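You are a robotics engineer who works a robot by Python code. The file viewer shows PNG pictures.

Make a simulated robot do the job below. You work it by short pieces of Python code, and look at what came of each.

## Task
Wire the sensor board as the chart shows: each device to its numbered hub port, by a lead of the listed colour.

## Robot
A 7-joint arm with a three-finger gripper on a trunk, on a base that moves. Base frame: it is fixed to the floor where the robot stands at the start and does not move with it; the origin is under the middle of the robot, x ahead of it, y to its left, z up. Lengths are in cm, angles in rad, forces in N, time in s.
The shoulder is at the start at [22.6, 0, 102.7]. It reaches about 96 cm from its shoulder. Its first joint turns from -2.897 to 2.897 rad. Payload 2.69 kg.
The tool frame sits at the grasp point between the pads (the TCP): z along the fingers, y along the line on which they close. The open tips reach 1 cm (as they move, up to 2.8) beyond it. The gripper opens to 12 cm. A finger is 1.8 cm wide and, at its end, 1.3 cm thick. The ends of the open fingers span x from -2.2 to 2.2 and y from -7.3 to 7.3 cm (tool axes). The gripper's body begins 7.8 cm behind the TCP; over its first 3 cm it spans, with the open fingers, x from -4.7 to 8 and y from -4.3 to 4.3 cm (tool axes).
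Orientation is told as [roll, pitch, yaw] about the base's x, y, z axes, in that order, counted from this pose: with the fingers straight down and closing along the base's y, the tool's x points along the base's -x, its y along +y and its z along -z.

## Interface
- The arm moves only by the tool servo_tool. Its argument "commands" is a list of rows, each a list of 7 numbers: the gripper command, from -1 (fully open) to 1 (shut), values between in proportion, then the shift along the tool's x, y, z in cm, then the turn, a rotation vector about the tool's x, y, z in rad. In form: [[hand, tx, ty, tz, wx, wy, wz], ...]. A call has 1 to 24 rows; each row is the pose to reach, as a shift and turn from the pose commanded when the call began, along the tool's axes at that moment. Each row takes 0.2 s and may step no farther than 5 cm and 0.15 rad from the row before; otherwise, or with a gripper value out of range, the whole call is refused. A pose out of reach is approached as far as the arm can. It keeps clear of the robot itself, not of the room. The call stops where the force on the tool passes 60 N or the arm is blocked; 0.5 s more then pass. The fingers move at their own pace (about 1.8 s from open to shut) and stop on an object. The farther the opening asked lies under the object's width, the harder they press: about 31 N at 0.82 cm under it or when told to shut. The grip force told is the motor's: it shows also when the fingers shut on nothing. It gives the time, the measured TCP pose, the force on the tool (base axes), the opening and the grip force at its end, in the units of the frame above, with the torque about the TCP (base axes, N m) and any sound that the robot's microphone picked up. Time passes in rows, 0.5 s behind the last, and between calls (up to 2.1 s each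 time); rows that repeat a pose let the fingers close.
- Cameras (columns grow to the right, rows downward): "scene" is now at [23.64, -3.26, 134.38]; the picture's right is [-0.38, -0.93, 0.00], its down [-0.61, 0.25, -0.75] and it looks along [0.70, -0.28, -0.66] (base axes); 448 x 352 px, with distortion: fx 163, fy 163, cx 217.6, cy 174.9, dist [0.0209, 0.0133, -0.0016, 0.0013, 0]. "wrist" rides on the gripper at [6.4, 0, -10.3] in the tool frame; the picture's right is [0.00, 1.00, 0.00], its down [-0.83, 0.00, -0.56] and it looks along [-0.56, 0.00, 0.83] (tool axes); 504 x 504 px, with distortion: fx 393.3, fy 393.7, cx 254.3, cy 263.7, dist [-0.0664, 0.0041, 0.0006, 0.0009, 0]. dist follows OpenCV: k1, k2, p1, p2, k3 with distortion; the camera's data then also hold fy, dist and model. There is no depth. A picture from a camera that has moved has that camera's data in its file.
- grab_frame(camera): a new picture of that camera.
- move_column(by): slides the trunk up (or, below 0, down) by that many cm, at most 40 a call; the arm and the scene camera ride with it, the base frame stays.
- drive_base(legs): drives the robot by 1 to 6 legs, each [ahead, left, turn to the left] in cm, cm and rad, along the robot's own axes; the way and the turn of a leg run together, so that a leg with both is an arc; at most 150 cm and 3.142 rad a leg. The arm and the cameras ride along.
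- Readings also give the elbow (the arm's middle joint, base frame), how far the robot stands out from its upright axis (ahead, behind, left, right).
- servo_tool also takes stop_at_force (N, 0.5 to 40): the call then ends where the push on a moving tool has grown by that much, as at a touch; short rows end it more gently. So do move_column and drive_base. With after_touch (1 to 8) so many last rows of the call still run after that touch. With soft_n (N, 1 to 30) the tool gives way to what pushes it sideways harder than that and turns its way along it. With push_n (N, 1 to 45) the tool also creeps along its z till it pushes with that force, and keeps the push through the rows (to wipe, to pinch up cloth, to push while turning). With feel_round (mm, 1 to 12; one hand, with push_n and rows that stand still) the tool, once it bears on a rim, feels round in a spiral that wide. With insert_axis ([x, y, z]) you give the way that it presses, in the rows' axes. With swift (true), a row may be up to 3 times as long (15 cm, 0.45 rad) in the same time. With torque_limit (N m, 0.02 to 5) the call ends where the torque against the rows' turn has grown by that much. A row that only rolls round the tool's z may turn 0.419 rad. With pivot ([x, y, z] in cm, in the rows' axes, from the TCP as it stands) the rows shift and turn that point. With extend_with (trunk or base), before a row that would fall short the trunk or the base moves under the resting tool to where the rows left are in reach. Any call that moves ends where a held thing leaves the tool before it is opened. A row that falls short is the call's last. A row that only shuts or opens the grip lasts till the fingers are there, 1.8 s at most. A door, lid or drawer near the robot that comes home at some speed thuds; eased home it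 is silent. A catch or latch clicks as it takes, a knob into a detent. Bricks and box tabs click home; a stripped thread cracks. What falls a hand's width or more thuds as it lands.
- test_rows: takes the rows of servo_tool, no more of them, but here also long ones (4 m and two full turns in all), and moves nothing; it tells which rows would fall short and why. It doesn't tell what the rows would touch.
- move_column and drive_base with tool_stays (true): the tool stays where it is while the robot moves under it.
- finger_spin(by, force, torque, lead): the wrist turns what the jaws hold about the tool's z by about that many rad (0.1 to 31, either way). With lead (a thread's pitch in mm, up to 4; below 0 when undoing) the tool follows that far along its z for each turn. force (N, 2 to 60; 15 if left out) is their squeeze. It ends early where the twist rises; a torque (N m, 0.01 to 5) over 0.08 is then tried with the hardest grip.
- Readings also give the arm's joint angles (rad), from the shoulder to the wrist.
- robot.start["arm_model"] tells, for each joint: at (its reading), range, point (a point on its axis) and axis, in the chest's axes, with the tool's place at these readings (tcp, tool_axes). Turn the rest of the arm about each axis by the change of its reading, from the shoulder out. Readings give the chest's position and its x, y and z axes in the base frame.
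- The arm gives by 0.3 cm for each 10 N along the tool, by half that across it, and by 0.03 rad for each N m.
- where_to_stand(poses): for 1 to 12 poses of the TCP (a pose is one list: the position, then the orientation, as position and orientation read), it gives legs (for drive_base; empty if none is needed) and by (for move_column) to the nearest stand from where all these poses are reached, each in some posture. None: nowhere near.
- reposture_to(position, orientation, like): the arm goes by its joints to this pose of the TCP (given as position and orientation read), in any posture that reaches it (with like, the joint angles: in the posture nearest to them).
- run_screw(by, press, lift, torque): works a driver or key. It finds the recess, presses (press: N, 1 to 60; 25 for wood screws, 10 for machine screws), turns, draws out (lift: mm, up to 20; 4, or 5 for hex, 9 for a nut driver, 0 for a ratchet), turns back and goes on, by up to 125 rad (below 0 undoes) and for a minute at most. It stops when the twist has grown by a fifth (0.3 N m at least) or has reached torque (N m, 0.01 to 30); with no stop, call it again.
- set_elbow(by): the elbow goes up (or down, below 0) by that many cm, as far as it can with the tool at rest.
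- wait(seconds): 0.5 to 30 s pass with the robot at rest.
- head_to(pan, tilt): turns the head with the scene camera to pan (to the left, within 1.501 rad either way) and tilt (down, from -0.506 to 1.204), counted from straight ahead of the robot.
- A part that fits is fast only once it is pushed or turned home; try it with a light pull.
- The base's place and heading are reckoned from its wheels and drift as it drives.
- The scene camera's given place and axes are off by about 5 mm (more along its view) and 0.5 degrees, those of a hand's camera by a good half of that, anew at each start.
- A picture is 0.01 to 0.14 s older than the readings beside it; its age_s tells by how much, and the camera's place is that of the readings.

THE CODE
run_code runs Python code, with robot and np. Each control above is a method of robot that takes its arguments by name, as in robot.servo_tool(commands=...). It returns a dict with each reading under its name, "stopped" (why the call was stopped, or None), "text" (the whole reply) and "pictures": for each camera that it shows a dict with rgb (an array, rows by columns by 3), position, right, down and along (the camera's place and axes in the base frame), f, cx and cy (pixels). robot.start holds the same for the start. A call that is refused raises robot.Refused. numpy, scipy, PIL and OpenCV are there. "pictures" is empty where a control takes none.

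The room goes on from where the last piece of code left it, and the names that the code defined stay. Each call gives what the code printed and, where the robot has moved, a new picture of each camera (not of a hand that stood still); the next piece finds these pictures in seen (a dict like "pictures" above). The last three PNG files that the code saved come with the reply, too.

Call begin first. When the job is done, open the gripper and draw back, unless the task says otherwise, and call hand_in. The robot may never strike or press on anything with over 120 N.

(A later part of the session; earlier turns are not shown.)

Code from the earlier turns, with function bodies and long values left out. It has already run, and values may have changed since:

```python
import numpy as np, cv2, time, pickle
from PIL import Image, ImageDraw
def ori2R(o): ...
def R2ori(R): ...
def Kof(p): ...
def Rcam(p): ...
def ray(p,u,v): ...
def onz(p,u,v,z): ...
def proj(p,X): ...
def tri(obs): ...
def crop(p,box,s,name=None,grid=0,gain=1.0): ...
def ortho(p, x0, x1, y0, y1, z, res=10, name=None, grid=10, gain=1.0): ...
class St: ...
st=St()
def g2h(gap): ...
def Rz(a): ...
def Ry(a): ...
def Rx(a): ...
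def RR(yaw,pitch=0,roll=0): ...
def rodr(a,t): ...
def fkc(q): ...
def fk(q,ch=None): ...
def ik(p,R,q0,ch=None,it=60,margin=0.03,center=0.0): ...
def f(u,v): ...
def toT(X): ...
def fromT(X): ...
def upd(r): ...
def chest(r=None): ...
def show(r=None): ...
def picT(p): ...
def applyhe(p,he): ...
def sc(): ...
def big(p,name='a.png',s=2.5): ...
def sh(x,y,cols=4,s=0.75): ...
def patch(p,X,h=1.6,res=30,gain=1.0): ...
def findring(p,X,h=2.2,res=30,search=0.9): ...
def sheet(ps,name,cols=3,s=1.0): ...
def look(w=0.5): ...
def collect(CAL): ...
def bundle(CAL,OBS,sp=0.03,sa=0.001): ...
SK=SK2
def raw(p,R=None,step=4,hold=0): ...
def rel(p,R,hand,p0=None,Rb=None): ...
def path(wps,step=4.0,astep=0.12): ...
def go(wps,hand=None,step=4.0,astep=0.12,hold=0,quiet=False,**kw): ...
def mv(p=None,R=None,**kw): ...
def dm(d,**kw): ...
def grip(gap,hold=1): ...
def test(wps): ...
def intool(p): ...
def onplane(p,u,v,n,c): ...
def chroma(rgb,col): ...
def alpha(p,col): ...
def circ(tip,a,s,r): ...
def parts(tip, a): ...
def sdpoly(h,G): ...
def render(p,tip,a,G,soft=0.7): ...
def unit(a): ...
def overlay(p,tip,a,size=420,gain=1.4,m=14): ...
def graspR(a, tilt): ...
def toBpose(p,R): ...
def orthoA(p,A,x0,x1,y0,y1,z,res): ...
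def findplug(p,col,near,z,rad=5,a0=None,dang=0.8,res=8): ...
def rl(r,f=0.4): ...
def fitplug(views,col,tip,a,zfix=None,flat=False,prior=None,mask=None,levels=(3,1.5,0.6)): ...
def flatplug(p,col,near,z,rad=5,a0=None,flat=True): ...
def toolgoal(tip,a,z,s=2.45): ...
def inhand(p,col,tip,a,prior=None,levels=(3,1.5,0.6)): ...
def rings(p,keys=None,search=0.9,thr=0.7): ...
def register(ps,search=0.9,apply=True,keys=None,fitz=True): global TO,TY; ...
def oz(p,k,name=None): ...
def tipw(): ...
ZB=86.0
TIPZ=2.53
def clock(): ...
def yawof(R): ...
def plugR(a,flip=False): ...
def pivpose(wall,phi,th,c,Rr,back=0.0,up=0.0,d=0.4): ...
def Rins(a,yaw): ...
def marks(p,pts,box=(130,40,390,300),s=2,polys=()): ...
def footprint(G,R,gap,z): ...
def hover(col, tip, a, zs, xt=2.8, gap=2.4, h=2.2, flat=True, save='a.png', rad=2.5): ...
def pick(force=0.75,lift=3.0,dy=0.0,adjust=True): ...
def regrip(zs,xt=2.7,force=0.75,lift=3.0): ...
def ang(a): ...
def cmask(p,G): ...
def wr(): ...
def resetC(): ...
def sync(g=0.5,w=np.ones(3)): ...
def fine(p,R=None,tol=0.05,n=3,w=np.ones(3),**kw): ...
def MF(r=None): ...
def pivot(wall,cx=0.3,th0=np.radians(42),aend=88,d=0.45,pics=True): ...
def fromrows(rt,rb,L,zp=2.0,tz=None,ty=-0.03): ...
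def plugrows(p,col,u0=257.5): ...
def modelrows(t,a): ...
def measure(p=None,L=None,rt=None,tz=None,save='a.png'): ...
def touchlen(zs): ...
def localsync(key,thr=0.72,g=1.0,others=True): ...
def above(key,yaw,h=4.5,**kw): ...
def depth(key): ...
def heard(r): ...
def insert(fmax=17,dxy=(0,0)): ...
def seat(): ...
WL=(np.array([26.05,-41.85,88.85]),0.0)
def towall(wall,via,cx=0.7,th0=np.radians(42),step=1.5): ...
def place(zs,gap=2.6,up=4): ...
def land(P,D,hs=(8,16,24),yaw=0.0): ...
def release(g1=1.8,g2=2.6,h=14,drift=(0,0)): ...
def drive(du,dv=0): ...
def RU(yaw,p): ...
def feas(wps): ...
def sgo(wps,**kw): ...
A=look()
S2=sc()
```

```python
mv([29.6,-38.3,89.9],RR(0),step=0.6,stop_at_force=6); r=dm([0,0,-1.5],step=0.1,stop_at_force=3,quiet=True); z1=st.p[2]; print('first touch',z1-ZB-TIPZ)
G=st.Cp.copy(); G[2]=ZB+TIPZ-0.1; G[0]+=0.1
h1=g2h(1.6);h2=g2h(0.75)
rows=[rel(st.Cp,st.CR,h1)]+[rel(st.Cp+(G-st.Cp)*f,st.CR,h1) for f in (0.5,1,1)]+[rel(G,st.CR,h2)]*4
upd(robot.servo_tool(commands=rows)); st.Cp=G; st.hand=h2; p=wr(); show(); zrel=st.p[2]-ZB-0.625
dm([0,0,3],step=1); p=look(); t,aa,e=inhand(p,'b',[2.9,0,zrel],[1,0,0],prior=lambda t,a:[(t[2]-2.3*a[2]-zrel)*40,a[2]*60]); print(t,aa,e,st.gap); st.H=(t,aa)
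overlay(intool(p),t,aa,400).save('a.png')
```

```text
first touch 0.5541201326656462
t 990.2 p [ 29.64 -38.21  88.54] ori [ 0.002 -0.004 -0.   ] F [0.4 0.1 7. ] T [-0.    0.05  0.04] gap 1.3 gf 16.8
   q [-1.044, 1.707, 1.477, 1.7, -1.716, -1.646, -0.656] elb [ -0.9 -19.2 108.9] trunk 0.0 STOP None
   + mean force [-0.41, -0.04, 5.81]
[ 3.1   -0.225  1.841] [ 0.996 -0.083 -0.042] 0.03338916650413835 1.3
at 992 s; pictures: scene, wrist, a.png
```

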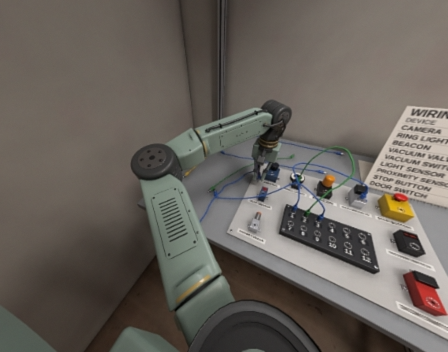

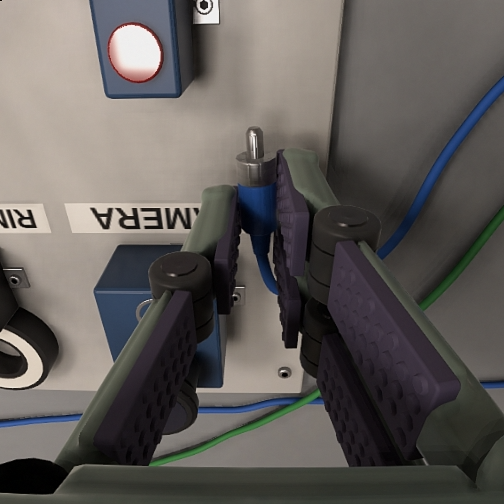

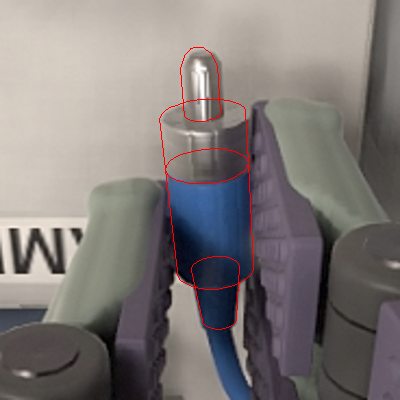

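```python
sgo([([26,-40,101],RR(0))],step=1.2,hold=1); A=look(); sgo([([19,-45,104],RR(0,0.05))],step=1.2,hold=1); B=look()
keys=[k for k in SK if k not in st.used]
print({k:((X-SK[k]).round(2),round(s,2)) for p in (A,B) for k,(X,s) in rings(p,keys,search=1.2).items()})
register([A,B],search=1.2,keys=keys,fitz=False); resetC()
sheet([A,B],'a.png',2,1.3)
```

```text
{'light': (array([-0.08, -0.12,  0.  ]), np.float64(0.92)), 'p7': (array([-0.15, -0.01,  0.  ]), np.float64(0.98)), 'beacon': (array([-0.15, -0.  ,  0.  ]), np.float64(0.94)), 'p8': (array([-0.15, -0.01,  0.  ]), np.float64(0.99))}
register: n 4 shift [-0.132 -0.044 -0.   ] yaw -0.0036 med px 0.15 max 1.4
at 997 s; pictures: scene, wrist, a.png
```

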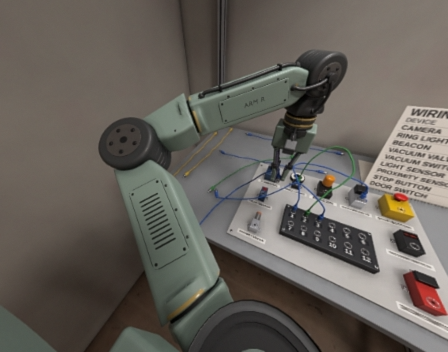

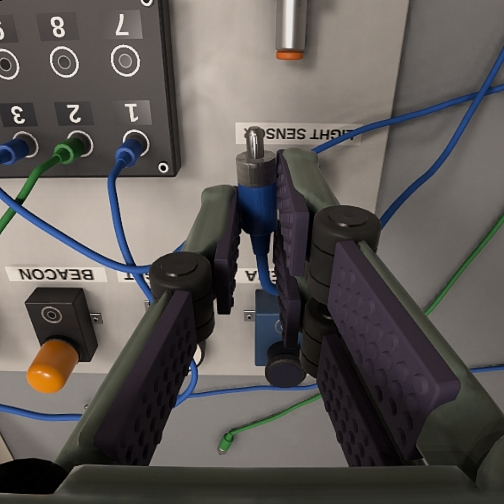

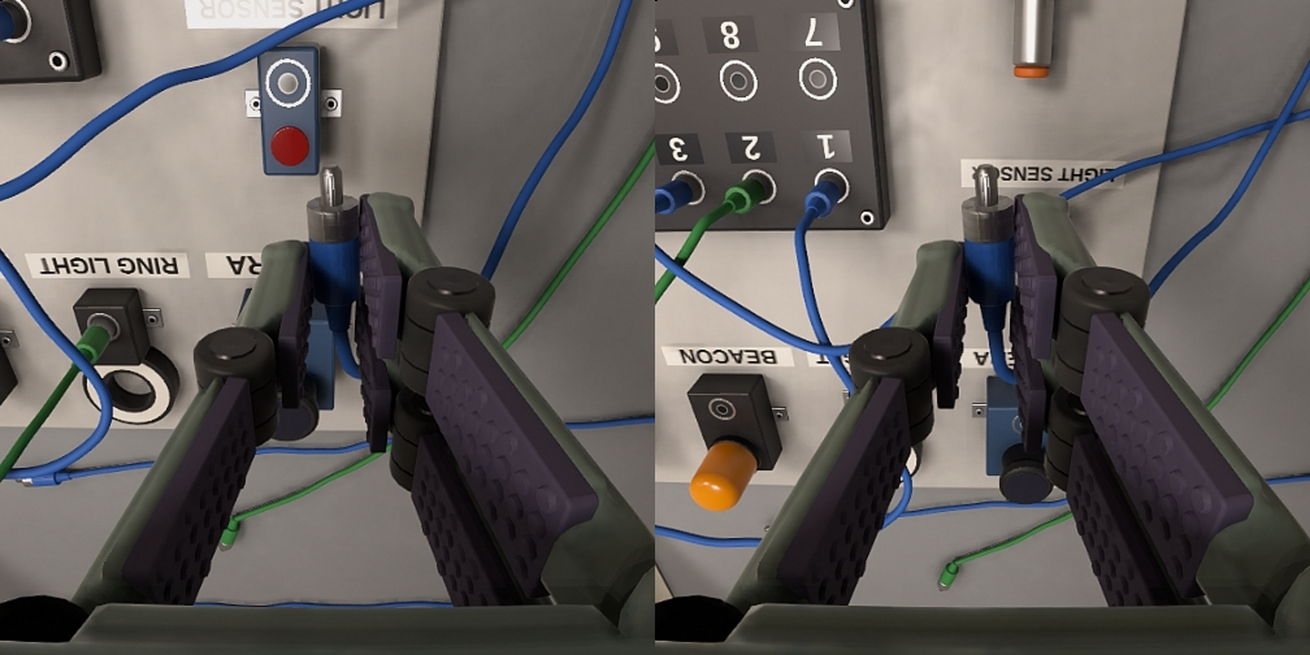

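```python
import glob,os,inspect
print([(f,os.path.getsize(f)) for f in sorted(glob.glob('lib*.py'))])
import re
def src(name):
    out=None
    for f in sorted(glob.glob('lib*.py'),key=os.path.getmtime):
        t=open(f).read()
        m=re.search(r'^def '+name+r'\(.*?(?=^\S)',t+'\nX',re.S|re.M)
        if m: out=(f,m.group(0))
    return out
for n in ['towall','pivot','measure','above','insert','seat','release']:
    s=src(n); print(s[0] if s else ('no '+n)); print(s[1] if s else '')
```

```text
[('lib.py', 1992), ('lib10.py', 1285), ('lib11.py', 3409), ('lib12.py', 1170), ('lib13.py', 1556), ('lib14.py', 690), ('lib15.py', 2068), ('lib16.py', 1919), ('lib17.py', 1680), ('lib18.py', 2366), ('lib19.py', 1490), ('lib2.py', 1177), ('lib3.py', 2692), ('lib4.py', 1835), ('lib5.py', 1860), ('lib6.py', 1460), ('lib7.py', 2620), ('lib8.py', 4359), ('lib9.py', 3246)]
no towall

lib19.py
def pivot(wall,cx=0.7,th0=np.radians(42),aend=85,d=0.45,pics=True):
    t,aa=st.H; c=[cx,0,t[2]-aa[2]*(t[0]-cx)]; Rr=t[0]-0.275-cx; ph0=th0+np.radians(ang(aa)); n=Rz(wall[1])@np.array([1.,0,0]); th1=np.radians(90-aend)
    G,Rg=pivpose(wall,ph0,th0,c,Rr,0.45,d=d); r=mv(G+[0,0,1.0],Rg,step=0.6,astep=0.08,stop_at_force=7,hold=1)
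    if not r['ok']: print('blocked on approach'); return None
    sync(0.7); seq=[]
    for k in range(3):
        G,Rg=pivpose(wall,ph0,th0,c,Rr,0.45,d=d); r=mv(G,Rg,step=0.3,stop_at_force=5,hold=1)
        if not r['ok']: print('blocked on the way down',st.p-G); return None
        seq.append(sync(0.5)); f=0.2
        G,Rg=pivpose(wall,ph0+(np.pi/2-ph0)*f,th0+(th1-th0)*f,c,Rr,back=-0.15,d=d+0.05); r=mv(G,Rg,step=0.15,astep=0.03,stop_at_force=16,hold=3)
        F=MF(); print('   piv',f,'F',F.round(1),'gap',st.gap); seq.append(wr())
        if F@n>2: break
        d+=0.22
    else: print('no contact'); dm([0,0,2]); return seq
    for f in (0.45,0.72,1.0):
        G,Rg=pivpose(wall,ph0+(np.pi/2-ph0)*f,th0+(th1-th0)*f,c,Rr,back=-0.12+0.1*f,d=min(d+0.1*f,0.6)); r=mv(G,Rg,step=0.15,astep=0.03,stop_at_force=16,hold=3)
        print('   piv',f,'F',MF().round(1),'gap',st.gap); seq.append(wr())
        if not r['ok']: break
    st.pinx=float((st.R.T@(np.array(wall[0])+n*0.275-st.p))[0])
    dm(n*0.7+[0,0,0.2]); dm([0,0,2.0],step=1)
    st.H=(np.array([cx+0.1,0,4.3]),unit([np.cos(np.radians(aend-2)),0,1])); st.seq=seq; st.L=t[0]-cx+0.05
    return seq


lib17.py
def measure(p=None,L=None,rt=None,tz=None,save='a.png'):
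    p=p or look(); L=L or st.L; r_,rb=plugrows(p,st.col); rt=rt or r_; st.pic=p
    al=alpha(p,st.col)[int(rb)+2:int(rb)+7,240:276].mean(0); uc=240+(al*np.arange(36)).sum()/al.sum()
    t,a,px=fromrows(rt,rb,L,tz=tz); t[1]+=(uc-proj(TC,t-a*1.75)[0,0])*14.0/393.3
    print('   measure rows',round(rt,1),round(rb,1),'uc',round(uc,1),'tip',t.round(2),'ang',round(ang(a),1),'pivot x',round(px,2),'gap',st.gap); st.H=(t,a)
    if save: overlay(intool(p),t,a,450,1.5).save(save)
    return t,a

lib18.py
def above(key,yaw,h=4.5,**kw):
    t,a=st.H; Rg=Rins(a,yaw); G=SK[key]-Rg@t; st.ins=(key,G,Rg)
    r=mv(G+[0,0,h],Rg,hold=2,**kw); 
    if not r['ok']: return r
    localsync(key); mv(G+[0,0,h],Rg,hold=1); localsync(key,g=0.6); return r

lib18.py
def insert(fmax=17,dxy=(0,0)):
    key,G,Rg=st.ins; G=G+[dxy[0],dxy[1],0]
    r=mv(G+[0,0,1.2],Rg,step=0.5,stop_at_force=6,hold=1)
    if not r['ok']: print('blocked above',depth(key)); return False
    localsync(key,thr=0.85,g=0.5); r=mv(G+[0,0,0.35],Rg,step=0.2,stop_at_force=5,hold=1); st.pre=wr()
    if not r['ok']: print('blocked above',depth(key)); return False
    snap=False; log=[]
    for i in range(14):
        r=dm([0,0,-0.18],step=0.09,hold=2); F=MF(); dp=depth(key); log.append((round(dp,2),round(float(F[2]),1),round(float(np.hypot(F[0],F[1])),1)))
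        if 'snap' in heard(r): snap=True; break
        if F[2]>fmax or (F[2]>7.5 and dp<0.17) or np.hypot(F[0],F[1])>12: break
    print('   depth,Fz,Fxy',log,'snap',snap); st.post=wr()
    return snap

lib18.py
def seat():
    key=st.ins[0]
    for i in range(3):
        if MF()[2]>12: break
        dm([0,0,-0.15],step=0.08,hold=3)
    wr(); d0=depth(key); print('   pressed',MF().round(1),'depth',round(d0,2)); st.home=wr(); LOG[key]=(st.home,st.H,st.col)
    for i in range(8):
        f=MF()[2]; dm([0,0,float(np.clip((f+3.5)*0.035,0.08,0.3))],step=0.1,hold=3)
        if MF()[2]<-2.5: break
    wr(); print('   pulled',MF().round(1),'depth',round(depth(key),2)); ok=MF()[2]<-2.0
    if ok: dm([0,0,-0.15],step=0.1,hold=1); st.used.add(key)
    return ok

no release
at 997 s; pictures: none, as the robot has not moved
```

```python
import dis
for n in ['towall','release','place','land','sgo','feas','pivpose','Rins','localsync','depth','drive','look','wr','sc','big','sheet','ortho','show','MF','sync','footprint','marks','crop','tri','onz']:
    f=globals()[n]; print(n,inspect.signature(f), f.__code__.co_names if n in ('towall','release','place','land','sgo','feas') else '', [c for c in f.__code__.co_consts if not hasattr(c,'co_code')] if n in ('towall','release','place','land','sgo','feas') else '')
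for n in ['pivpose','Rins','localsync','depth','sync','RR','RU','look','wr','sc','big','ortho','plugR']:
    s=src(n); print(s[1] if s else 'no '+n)
p=look(); s=sc(); show()
Image.fromarray(p['rgb']).save('a.png'); Image.fromarray(s['rgb']).resize((1120,880),Image.LANCZOS).save('b.png')
print(clock())
```

```text
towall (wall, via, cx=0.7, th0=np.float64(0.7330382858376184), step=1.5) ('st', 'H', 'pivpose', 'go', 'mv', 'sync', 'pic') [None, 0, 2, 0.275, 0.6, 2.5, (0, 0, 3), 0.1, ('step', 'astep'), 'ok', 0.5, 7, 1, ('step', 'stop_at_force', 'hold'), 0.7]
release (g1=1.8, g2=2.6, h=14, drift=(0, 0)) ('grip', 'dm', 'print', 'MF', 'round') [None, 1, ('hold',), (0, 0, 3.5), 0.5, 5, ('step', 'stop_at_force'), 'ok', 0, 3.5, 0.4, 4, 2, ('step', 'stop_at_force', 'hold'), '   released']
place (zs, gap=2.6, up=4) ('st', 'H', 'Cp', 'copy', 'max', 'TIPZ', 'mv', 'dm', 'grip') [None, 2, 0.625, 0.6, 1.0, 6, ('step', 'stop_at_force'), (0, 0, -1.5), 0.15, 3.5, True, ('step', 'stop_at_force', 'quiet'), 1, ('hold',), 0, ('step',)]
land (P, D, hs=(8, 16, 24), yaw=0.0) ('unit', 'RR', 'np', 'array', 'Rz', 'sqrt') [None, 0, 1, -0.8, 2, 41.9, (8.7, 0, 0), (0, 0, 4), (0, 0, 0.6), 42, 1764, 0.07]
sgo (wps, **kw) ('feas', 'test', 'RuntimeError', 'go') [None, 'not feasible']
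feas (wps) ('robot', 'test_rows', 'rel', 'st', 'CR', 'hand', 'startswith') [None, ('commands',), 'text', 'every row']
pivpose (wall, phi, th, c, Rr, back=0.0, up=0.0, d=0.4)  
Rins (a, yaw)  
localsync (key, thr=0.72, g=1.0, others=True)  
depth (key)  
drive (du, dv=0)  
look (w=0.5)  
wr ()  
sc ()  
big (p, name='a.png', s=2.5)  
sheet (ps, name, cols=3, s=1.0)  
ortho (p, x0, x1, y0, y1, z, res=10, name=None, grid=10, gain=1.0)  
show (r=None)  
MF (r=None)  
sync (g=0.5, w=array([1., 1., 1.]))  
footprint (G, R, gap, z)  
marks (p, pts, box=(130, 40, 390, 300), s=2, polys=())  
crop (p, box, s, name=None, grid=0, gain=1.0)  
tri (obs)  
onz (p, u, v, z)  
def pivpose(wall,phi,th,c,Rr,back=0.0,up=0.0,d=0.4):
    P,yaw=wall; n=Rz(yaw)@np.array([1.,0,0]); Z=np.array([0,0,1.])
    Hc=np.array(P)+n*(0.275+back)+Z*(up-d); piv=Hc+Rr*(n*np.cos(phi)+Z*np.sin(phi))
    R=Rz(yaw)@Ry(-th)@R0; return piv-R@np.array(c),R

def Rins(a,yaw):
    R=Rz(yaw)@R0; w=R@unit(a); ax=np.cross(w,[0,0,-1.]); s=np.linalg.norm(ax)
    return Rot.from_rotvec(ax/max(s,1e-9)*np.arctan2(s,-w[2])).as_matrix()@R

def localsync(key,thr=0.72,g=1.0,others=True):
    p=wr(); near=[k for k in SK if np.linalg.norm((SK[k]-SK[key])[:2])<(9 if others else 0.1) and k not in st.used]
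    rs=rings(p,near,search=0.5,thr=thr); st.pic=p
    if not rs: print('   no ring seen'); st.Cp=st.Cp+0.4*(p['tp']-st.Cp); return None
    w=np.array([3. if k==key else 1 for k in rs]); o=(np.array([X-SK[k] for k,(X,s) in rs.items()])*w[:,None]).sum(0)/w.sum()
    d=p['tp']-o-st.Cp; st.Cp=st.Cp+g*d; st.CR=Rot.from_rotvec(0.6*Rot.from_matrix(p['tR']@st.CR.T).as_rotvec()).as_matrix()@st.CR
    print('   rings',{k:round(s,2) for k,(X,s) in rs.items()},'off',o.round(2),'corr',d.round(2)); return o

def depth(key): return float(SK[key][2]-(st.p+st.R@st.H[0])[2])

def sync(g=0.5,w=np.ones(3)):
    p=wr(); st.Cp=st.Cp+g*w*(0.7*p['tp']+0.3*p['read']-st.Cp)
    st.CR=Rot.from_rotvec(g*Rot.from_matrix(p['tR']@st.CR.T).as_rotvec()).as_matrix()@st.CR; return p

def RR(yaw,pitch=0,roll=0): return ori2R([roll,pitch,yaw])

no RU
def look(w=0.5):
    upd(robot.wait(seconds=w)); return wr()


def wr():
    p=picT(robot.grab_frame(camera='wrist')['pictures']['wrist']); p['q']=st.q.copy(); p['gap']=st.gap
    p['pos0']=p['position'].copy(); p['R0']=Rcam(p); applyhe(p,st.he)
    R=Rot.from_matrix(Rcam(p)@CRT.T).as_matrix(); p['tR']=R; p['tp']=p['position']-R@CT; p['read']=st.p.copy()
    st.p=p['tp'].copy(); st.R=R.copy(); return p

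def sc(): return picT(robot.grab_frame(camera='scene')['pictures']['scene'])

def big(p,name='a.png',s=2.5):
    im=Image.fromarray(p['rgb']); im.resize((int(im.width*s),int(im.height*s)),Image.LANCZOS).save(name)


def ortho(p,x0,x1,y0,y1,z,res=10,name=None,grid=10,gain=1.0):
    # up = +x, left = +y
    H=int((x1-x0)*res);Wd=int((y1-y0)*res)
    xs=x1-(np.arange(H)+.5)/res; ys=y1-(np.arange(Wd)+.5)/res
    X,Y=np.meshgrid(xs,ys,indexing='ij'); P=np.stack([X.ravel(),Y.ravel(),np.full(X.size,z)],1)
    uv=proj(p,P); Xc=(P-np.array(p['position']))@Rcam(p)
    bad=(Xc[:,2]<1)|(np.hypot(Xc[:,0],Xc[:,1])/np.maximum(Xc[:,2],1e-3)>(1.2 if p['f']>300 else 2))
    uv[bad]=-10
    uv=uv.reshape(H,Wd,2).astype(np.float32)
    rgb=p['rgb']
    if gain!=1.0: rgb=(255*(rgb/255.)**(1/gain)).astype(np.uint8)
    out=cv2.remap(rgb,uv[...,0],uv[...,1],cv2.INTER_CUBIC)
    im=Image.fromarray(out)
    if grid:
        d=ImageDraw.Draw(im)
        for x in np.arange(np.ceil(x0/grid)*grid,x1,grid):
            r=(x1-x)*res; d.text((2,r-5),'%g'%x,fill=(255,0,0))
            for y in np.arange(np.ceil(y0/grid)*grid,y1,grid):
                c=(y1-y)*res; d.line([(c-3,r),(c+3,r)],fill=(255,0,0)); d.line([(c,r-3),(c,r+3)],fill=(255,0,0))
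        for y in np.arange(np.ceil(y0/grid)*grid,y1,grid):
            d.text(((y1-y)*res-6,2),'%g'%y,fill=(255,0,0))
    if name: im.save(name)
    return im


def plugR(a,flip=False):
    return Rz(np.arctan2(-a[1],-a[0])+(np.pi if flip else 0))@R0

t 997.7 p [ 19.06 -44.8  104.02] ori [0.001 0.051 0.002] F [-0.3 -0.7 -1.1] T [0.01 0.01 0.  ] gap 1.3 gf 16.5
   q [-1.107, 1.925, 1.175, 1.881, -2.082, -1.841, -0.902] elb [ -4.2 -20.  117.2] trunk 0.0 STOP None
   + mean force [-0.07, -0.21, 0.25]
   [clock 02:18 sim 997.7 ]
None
at 998 s; pictures: scene, wrist, a.png, b.png
```

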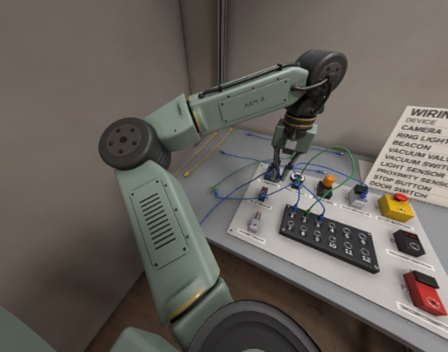

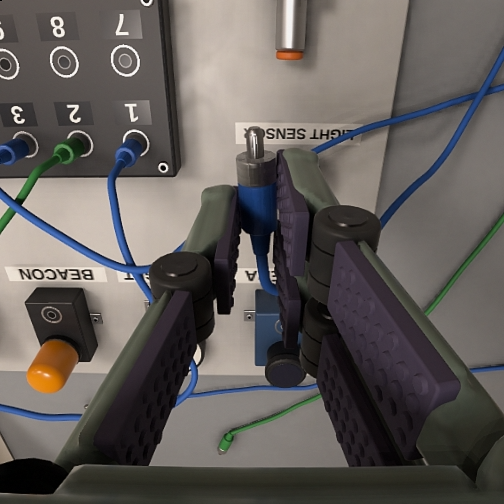

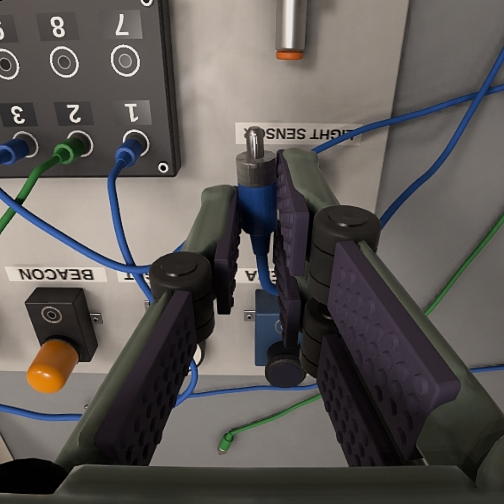

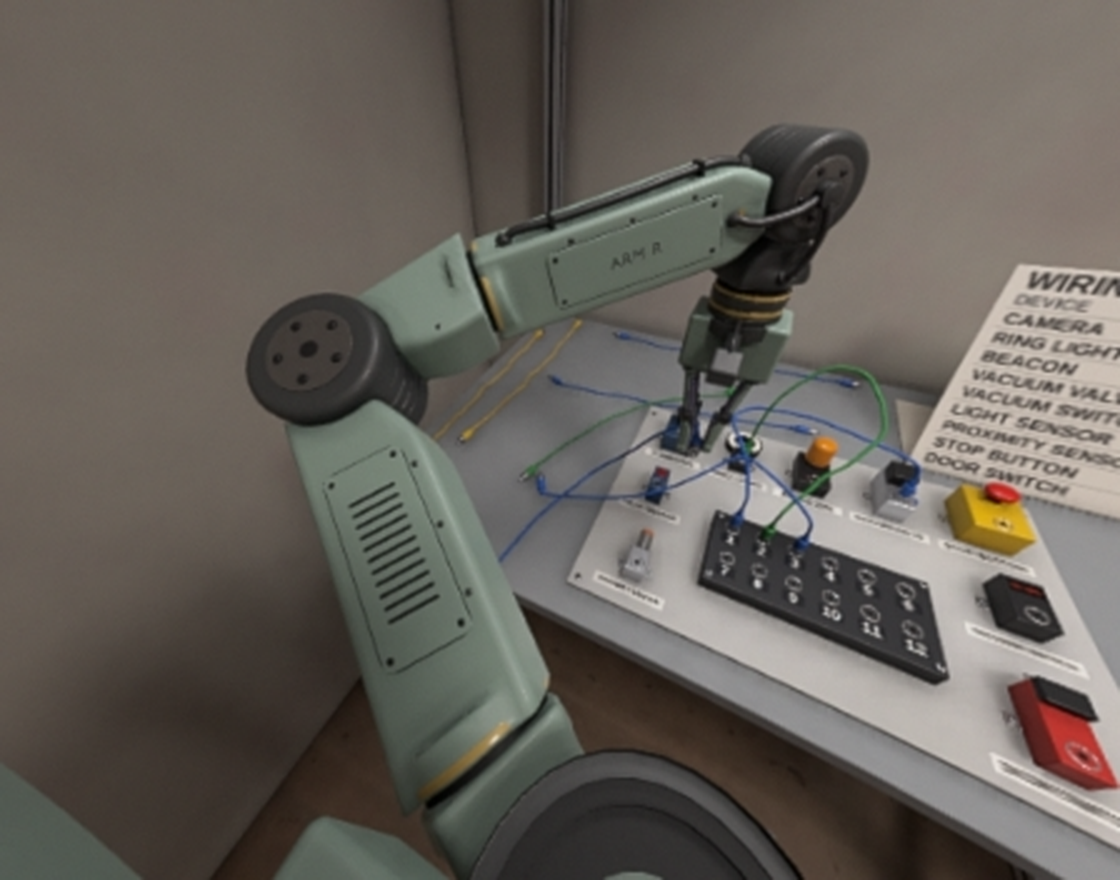

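```python
t,aa,e=inhand(look(),'b',st.H[0],st.H[1],prior=lambda t,a:[(t[2]-2.3*a[2]-1.9)*10,a[2]*10]); print(t.round(2),aa.round(2),e)
via=[(np.array([24,-42.5,102.]),RR(0,-0.4))]
towall(WL,via); show()
p=look(); big(p,'a.png',1.8); s=sc(); crop(s,(200,110,360,240),6,'b.png')
```

```text
[ 3.14 -0.18  1.68] [ 0.99 -0.06 -0.11] 0.023243587645194116
t 1003.0 p [ 27.67 -42.03  94.24] ori [-0.007 -0.732  0.01 ] F [ 0.  -1.1 -0.2] T [0.04 0.01 0.  ] gap 1.3 gf 15.8
   q [-1.347, 1.651, 1.349, 2.328, -1.162, -1.276, -1.054] elb [-10.6 -14.2 107.4] trunk 0.0 STOP None
   + ok True
at 1004 s; pictures: scene, wrist, a.png, b.png
```

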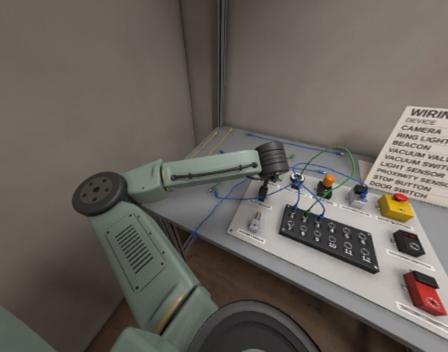

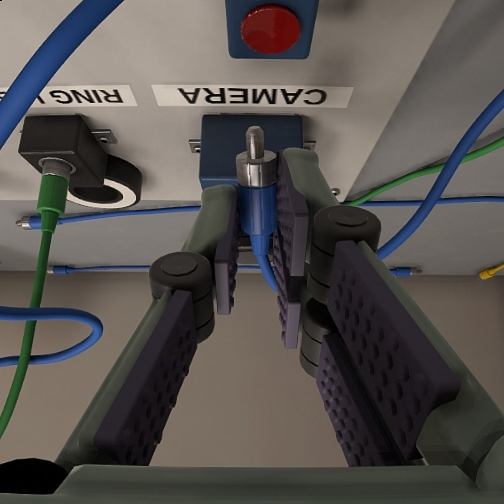

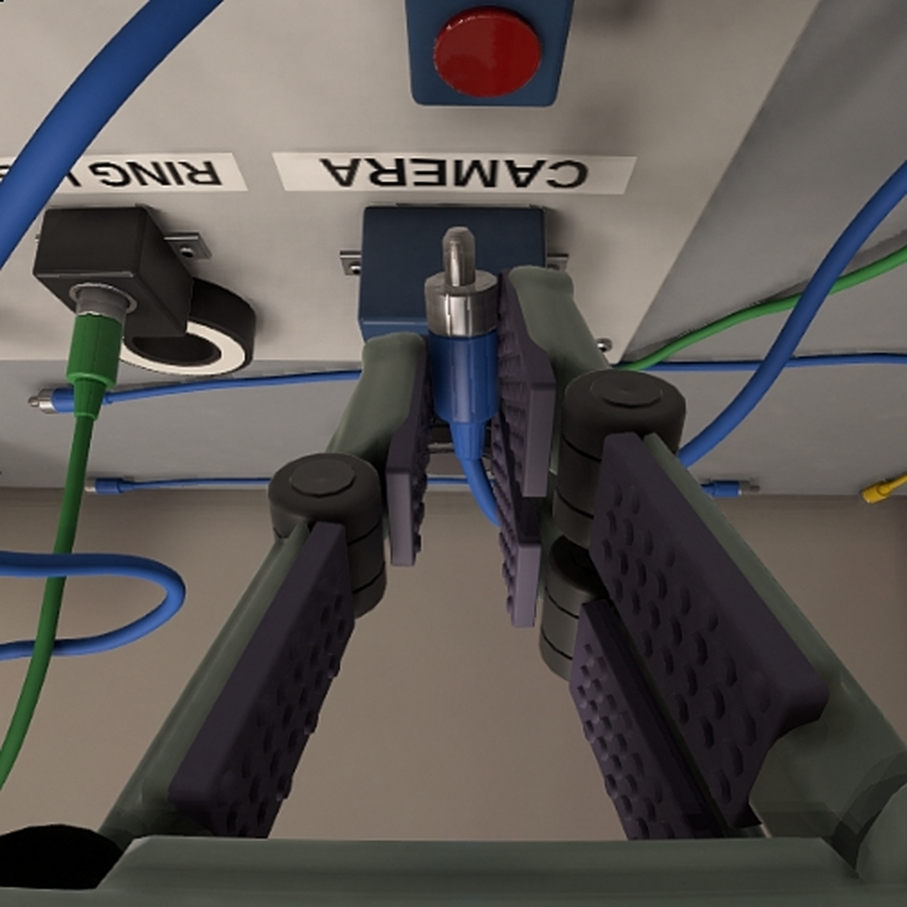

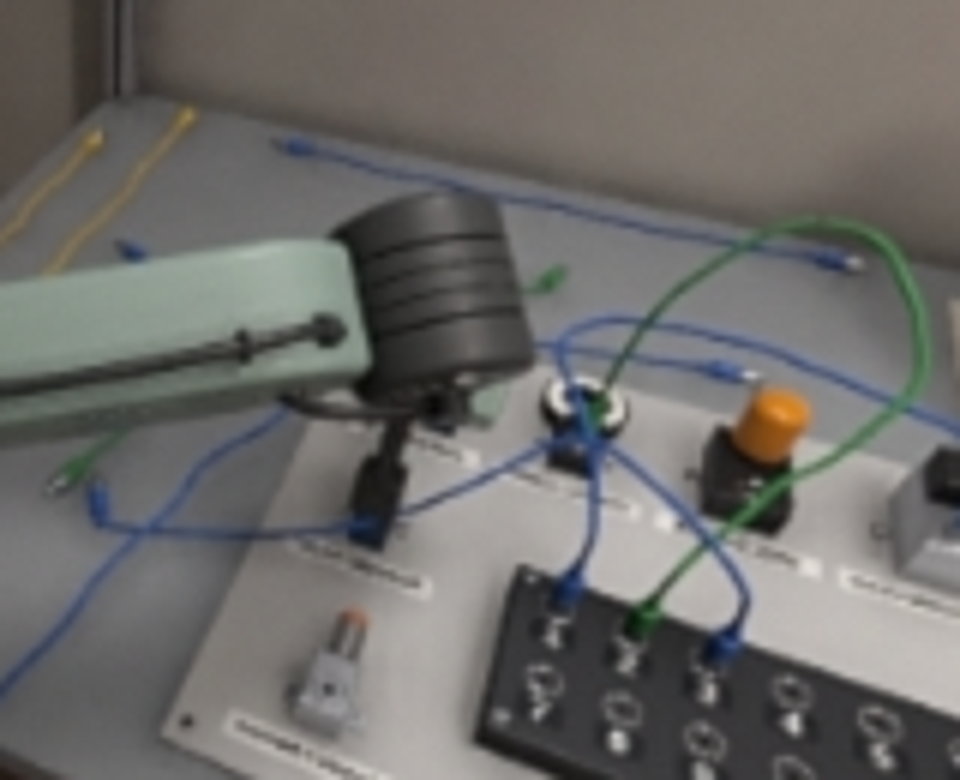

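```python
st.H=(np.array([3.12,-0.2,1.76]),unit([1,-0.07,-0.07]))
seq=pivot(WL); st.L-=0.12
show()
sheet(seq,'b.png',3,0.8)
t,a=measure()
```

```text
piv 0.2 F [ 5.1 -0.7 -0.8] gap 1.3
   piv 0.45 F [ 6.3 -0.2  1. ] gap 1.29
   piv 0.72 F [ 7.8  0.2 -1. ] gap 1.29
   piv 1.0 F [11.4 -0.7  0.9] gap 1.3
t 1015.7 p [ 27.54 -41.86  94.61] ori [ 0.001 -0.09   0.004] F [-0.2  1.   0.1] T [-0.01 -0.    0.  ] gap 1.3 gf 16.7
   q [-1.07, 1.792, 1.361, 1.831, -1.775, -1.649, -0.784] elb [ -2.  -19.  111.9] trunk 0.0 STOP None
   + ok True
   measure rows 215.2 173.3 uc 257.7 tip [ 1.26 -0.    4.25] ang 73.5 pivot x 0.59 gap 1.3
at 1017 s; pictures: scene, wrist, b.png, a.png
```

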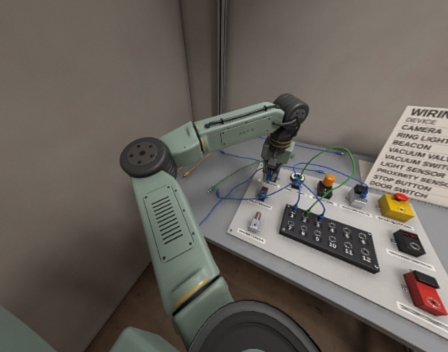

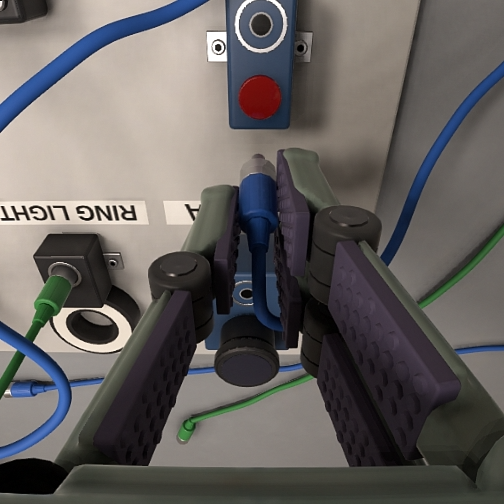

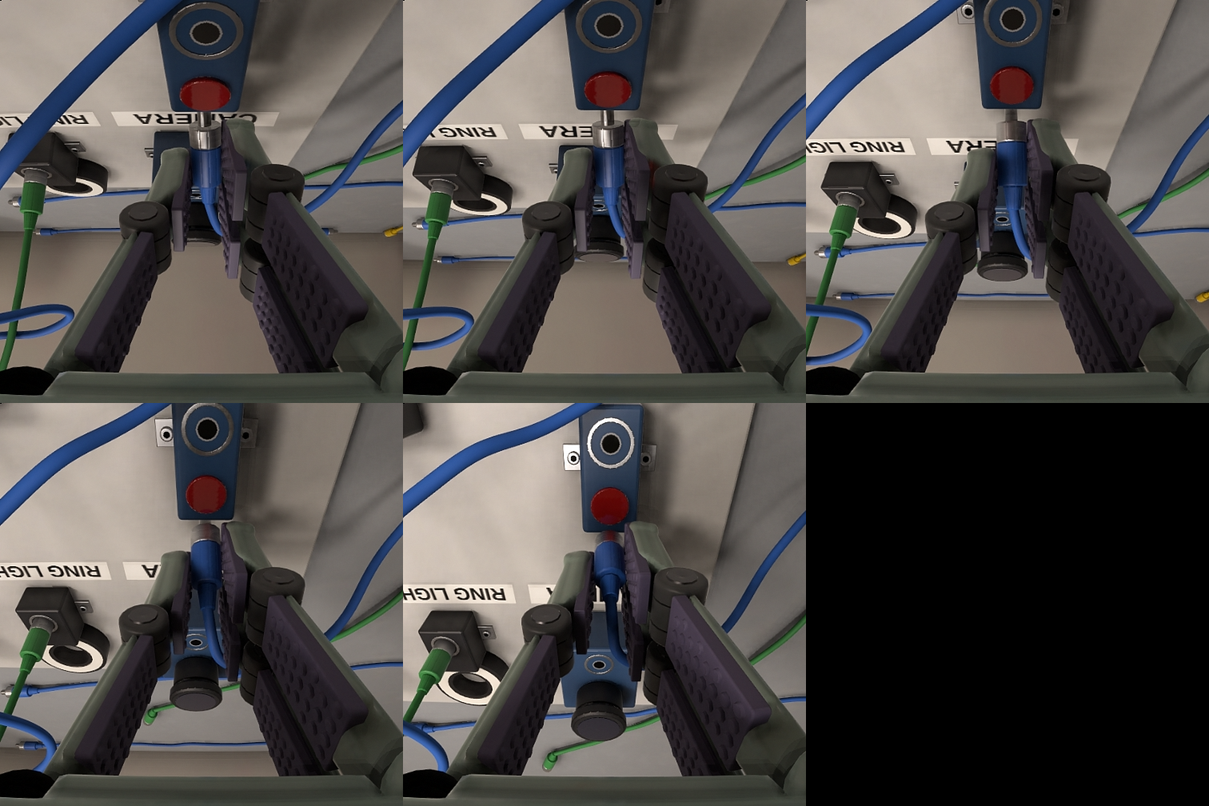

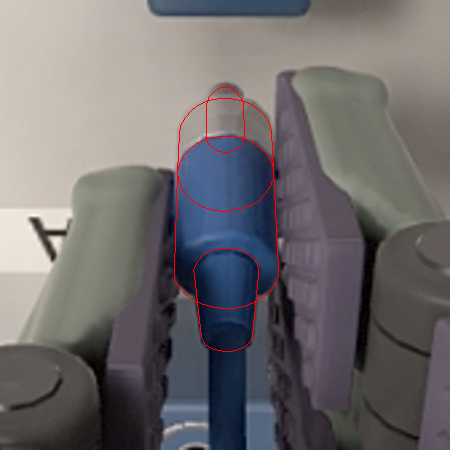

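```python
r=above('light',0.0,h=3.6,step=0.5,stop_at_force=6); print(r['ok']); show()
t,a=measure(save='a.png')
p=st.pic; print(rings(p,['light'],0.6))
big(p,'b.png',1.8)
```

```text
rings {'light': np.float64(0.9)} off [-0.02 -0.14  0.  ] corr [-0.09  0.13  0.11]
   rings {'light': np.float64(0.89)} off [ 0.04 -0.17  0.  ] corr [ 0.04  0.03 -0.17]
True
t 1021.2 p [ 22.46 -41.94  97.02] ori [ 0.001 -0.294 -0.   ] F [ 0.3 -1.3 -0.2] T [-0.05  0.02 -0.01] gap 1.3 gf 17.7
   q [-1.274, 1.778, 1.225, 2.142, -1.703, -1.56, -0.901] elb [ -8.4 -15.8 112.5] trunk 0.0 STOP None
   + ok True
   measure rows 215.9 173.4 uc 257.9 tip [1.29 0.   4.24] ang 72.6 pivot x 0.59 gap 1.3
{'light': (array([ 22.431, -41.955,  89.155]), np.float64(0.8993932614129587))}
at 1022 s; pictures: scene, wrist, a.png, b.png
```

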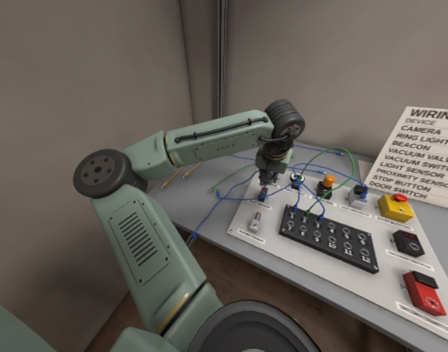

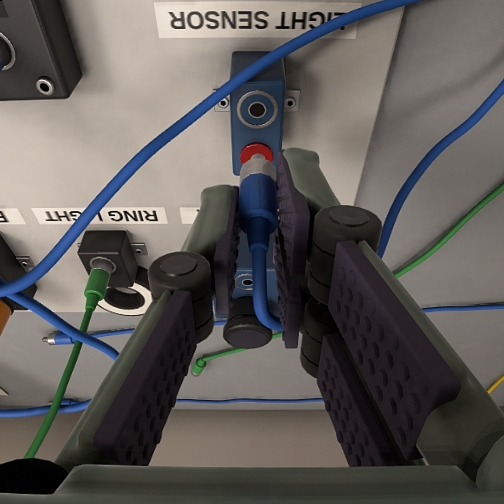

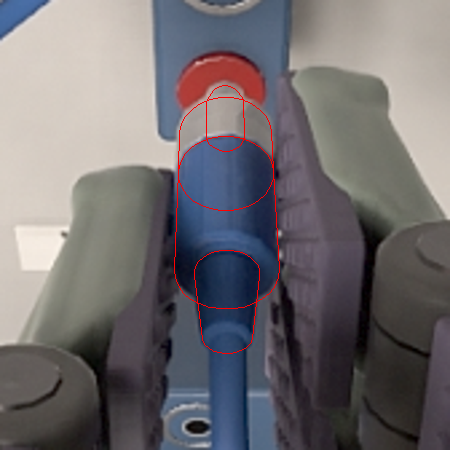

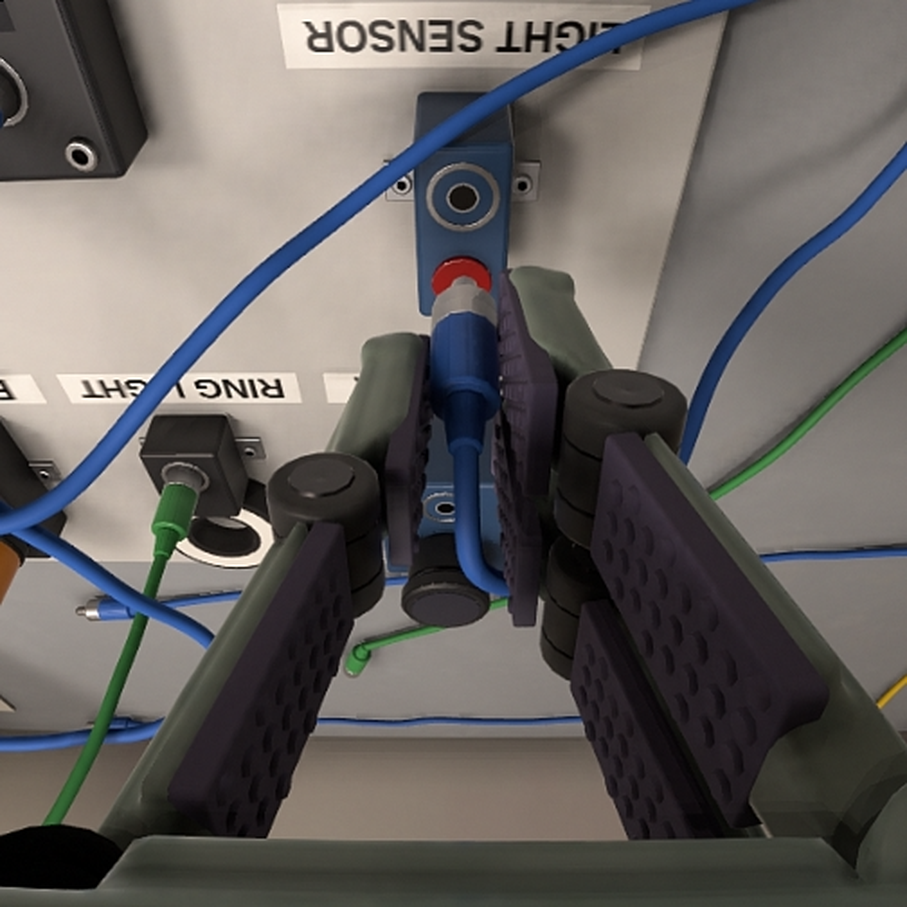

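```python
r=above('light',0.0,h=3.0,step=0.5,stop_at_force=6)
ok=insert(); show()
sheet([crop(st.pre,(190,100,330,280),4),crop(st.post,(190,100,330,280),4)],'a.png',2)
```

```text
rings {'light': np.float64(0.91)} off [ 0.05 -0.17  0.  ] corr [ 0.01 -0.05 -0.07]
   rings {'light': np.float64(0.91)} off [ 0.06 -0.17  0.  ] corr [ 0.01 -0.04 -0.06]
   no ring seen
   SOUND heard snap
   depth,Fz,Fxy [(-0.28, 0.2, 0.5), (-0.17, 0.0, 0.2), (-0.09, -0.1, 0.2), (0.07, 0.8, 2.6), (0.26, 2.0, 2.5), (0.47, 3.7, 1.6), (0.48, 5.7, 3.3), (0.47, 9.2, 2.8), (0.52, 10.4, 2.7), (0.93, 7.7, 2.2)] snap True
t 1036.3 p [ 22.48 -41.95  92.69] ori [ 0.002 -0.309 -0.002] F [ 1.  -2.   7.6] T [-0.07 -0.03  0.01] gap 1.3 gf 17.0
   q [-1.288, 1.723, 1.319, 2.201, -1.597, -1.497, -0.929] elb [ -8.7 -15.3 110.3] trunk 0.0 STOP None
   + mean force [0.74, -2.1, 7.74]
   + heard snap
   + ok True
at 1036 s; pictures: scene, wrist, a.png
```

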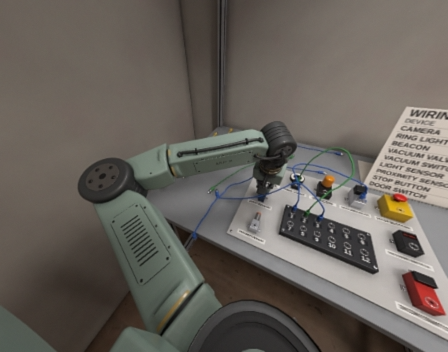

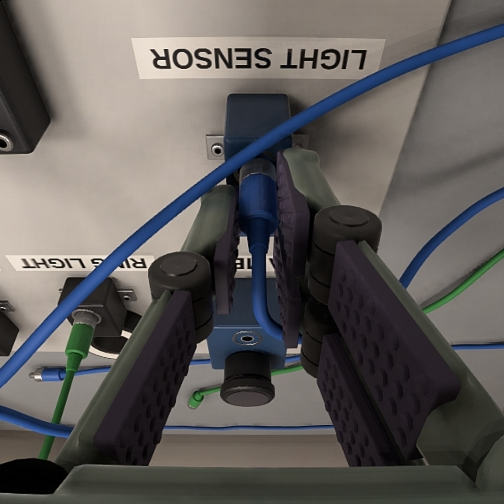

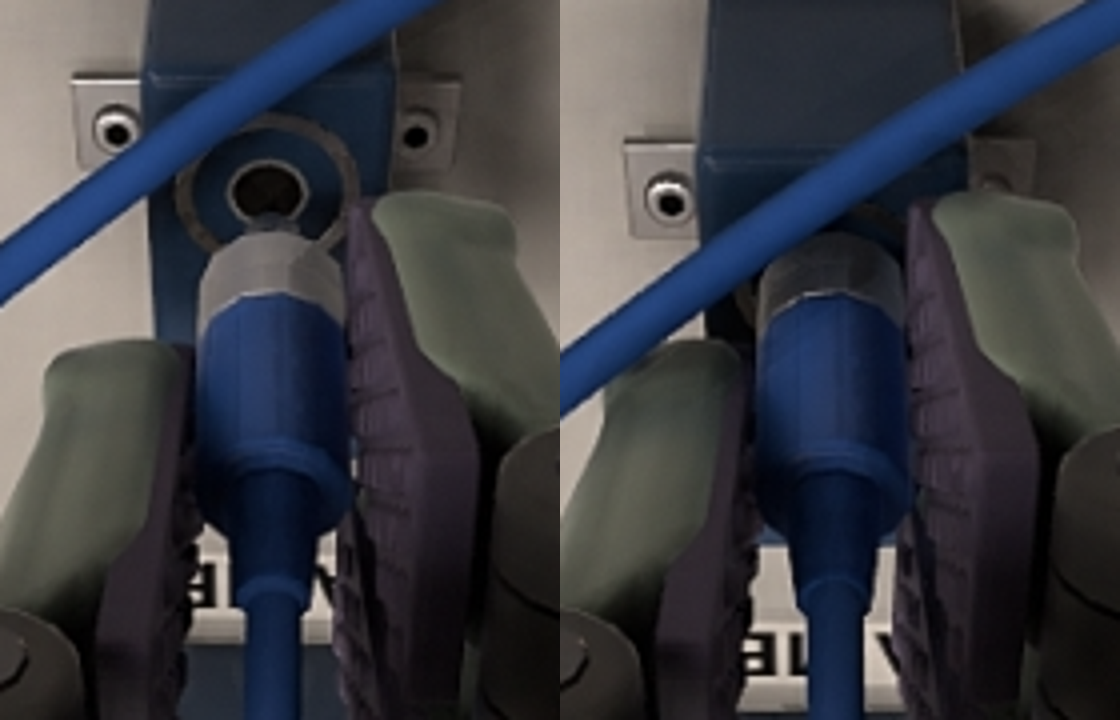

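```python
ok=seat(); print(ok)
if ok:
    release(h=14,drift=(1,-1.5)); show()
    r=sgo([(np.array([14,-30,108.]),RR(0,0.1))],step=2,hold=1)
    p=look(); big(p,'a.png',1.8); s=sc(); crop(s,(160,120,340,290),6,'b.png')
```

```text
pressed [-0.3  0.1 15.7] depth 1.17
   pulled [-0.6  0.3 -2.7] depth 1.12
True
STOPPED: stopped in row 15: the force on the tool changed by as much as was asked; the commanded pose now lies on the row's line, as far along as the tool got
   released False [ 0.2  0.1 -1. ]
t 1051.6 p [ 22.88 -42.45 101.18] ori [ 0.006 -0.297 -0.001] F [ 0.2  0.1 -1. ] T [0.02 0.   0.04] gap 2.64 gf 0.1
   q [-1.244, 1.841, 1.157, 2.07, -1.778, -1.6, -0.888] elb [ -7.9 -16.7 114.7] trunk 0.0 STOP stopped in row 15: the force on the tool changed by as much as was asked; the commanded pose now lies on the row's line, as far along as the tool got
   + stopped in row 15 the force on the tool changed by as much as was asked; the commanded pose now lies on the row's line, as far along as the tool got
   + ok False
at 1056 s; pictures: scene, wrist, a.png, b.png
```

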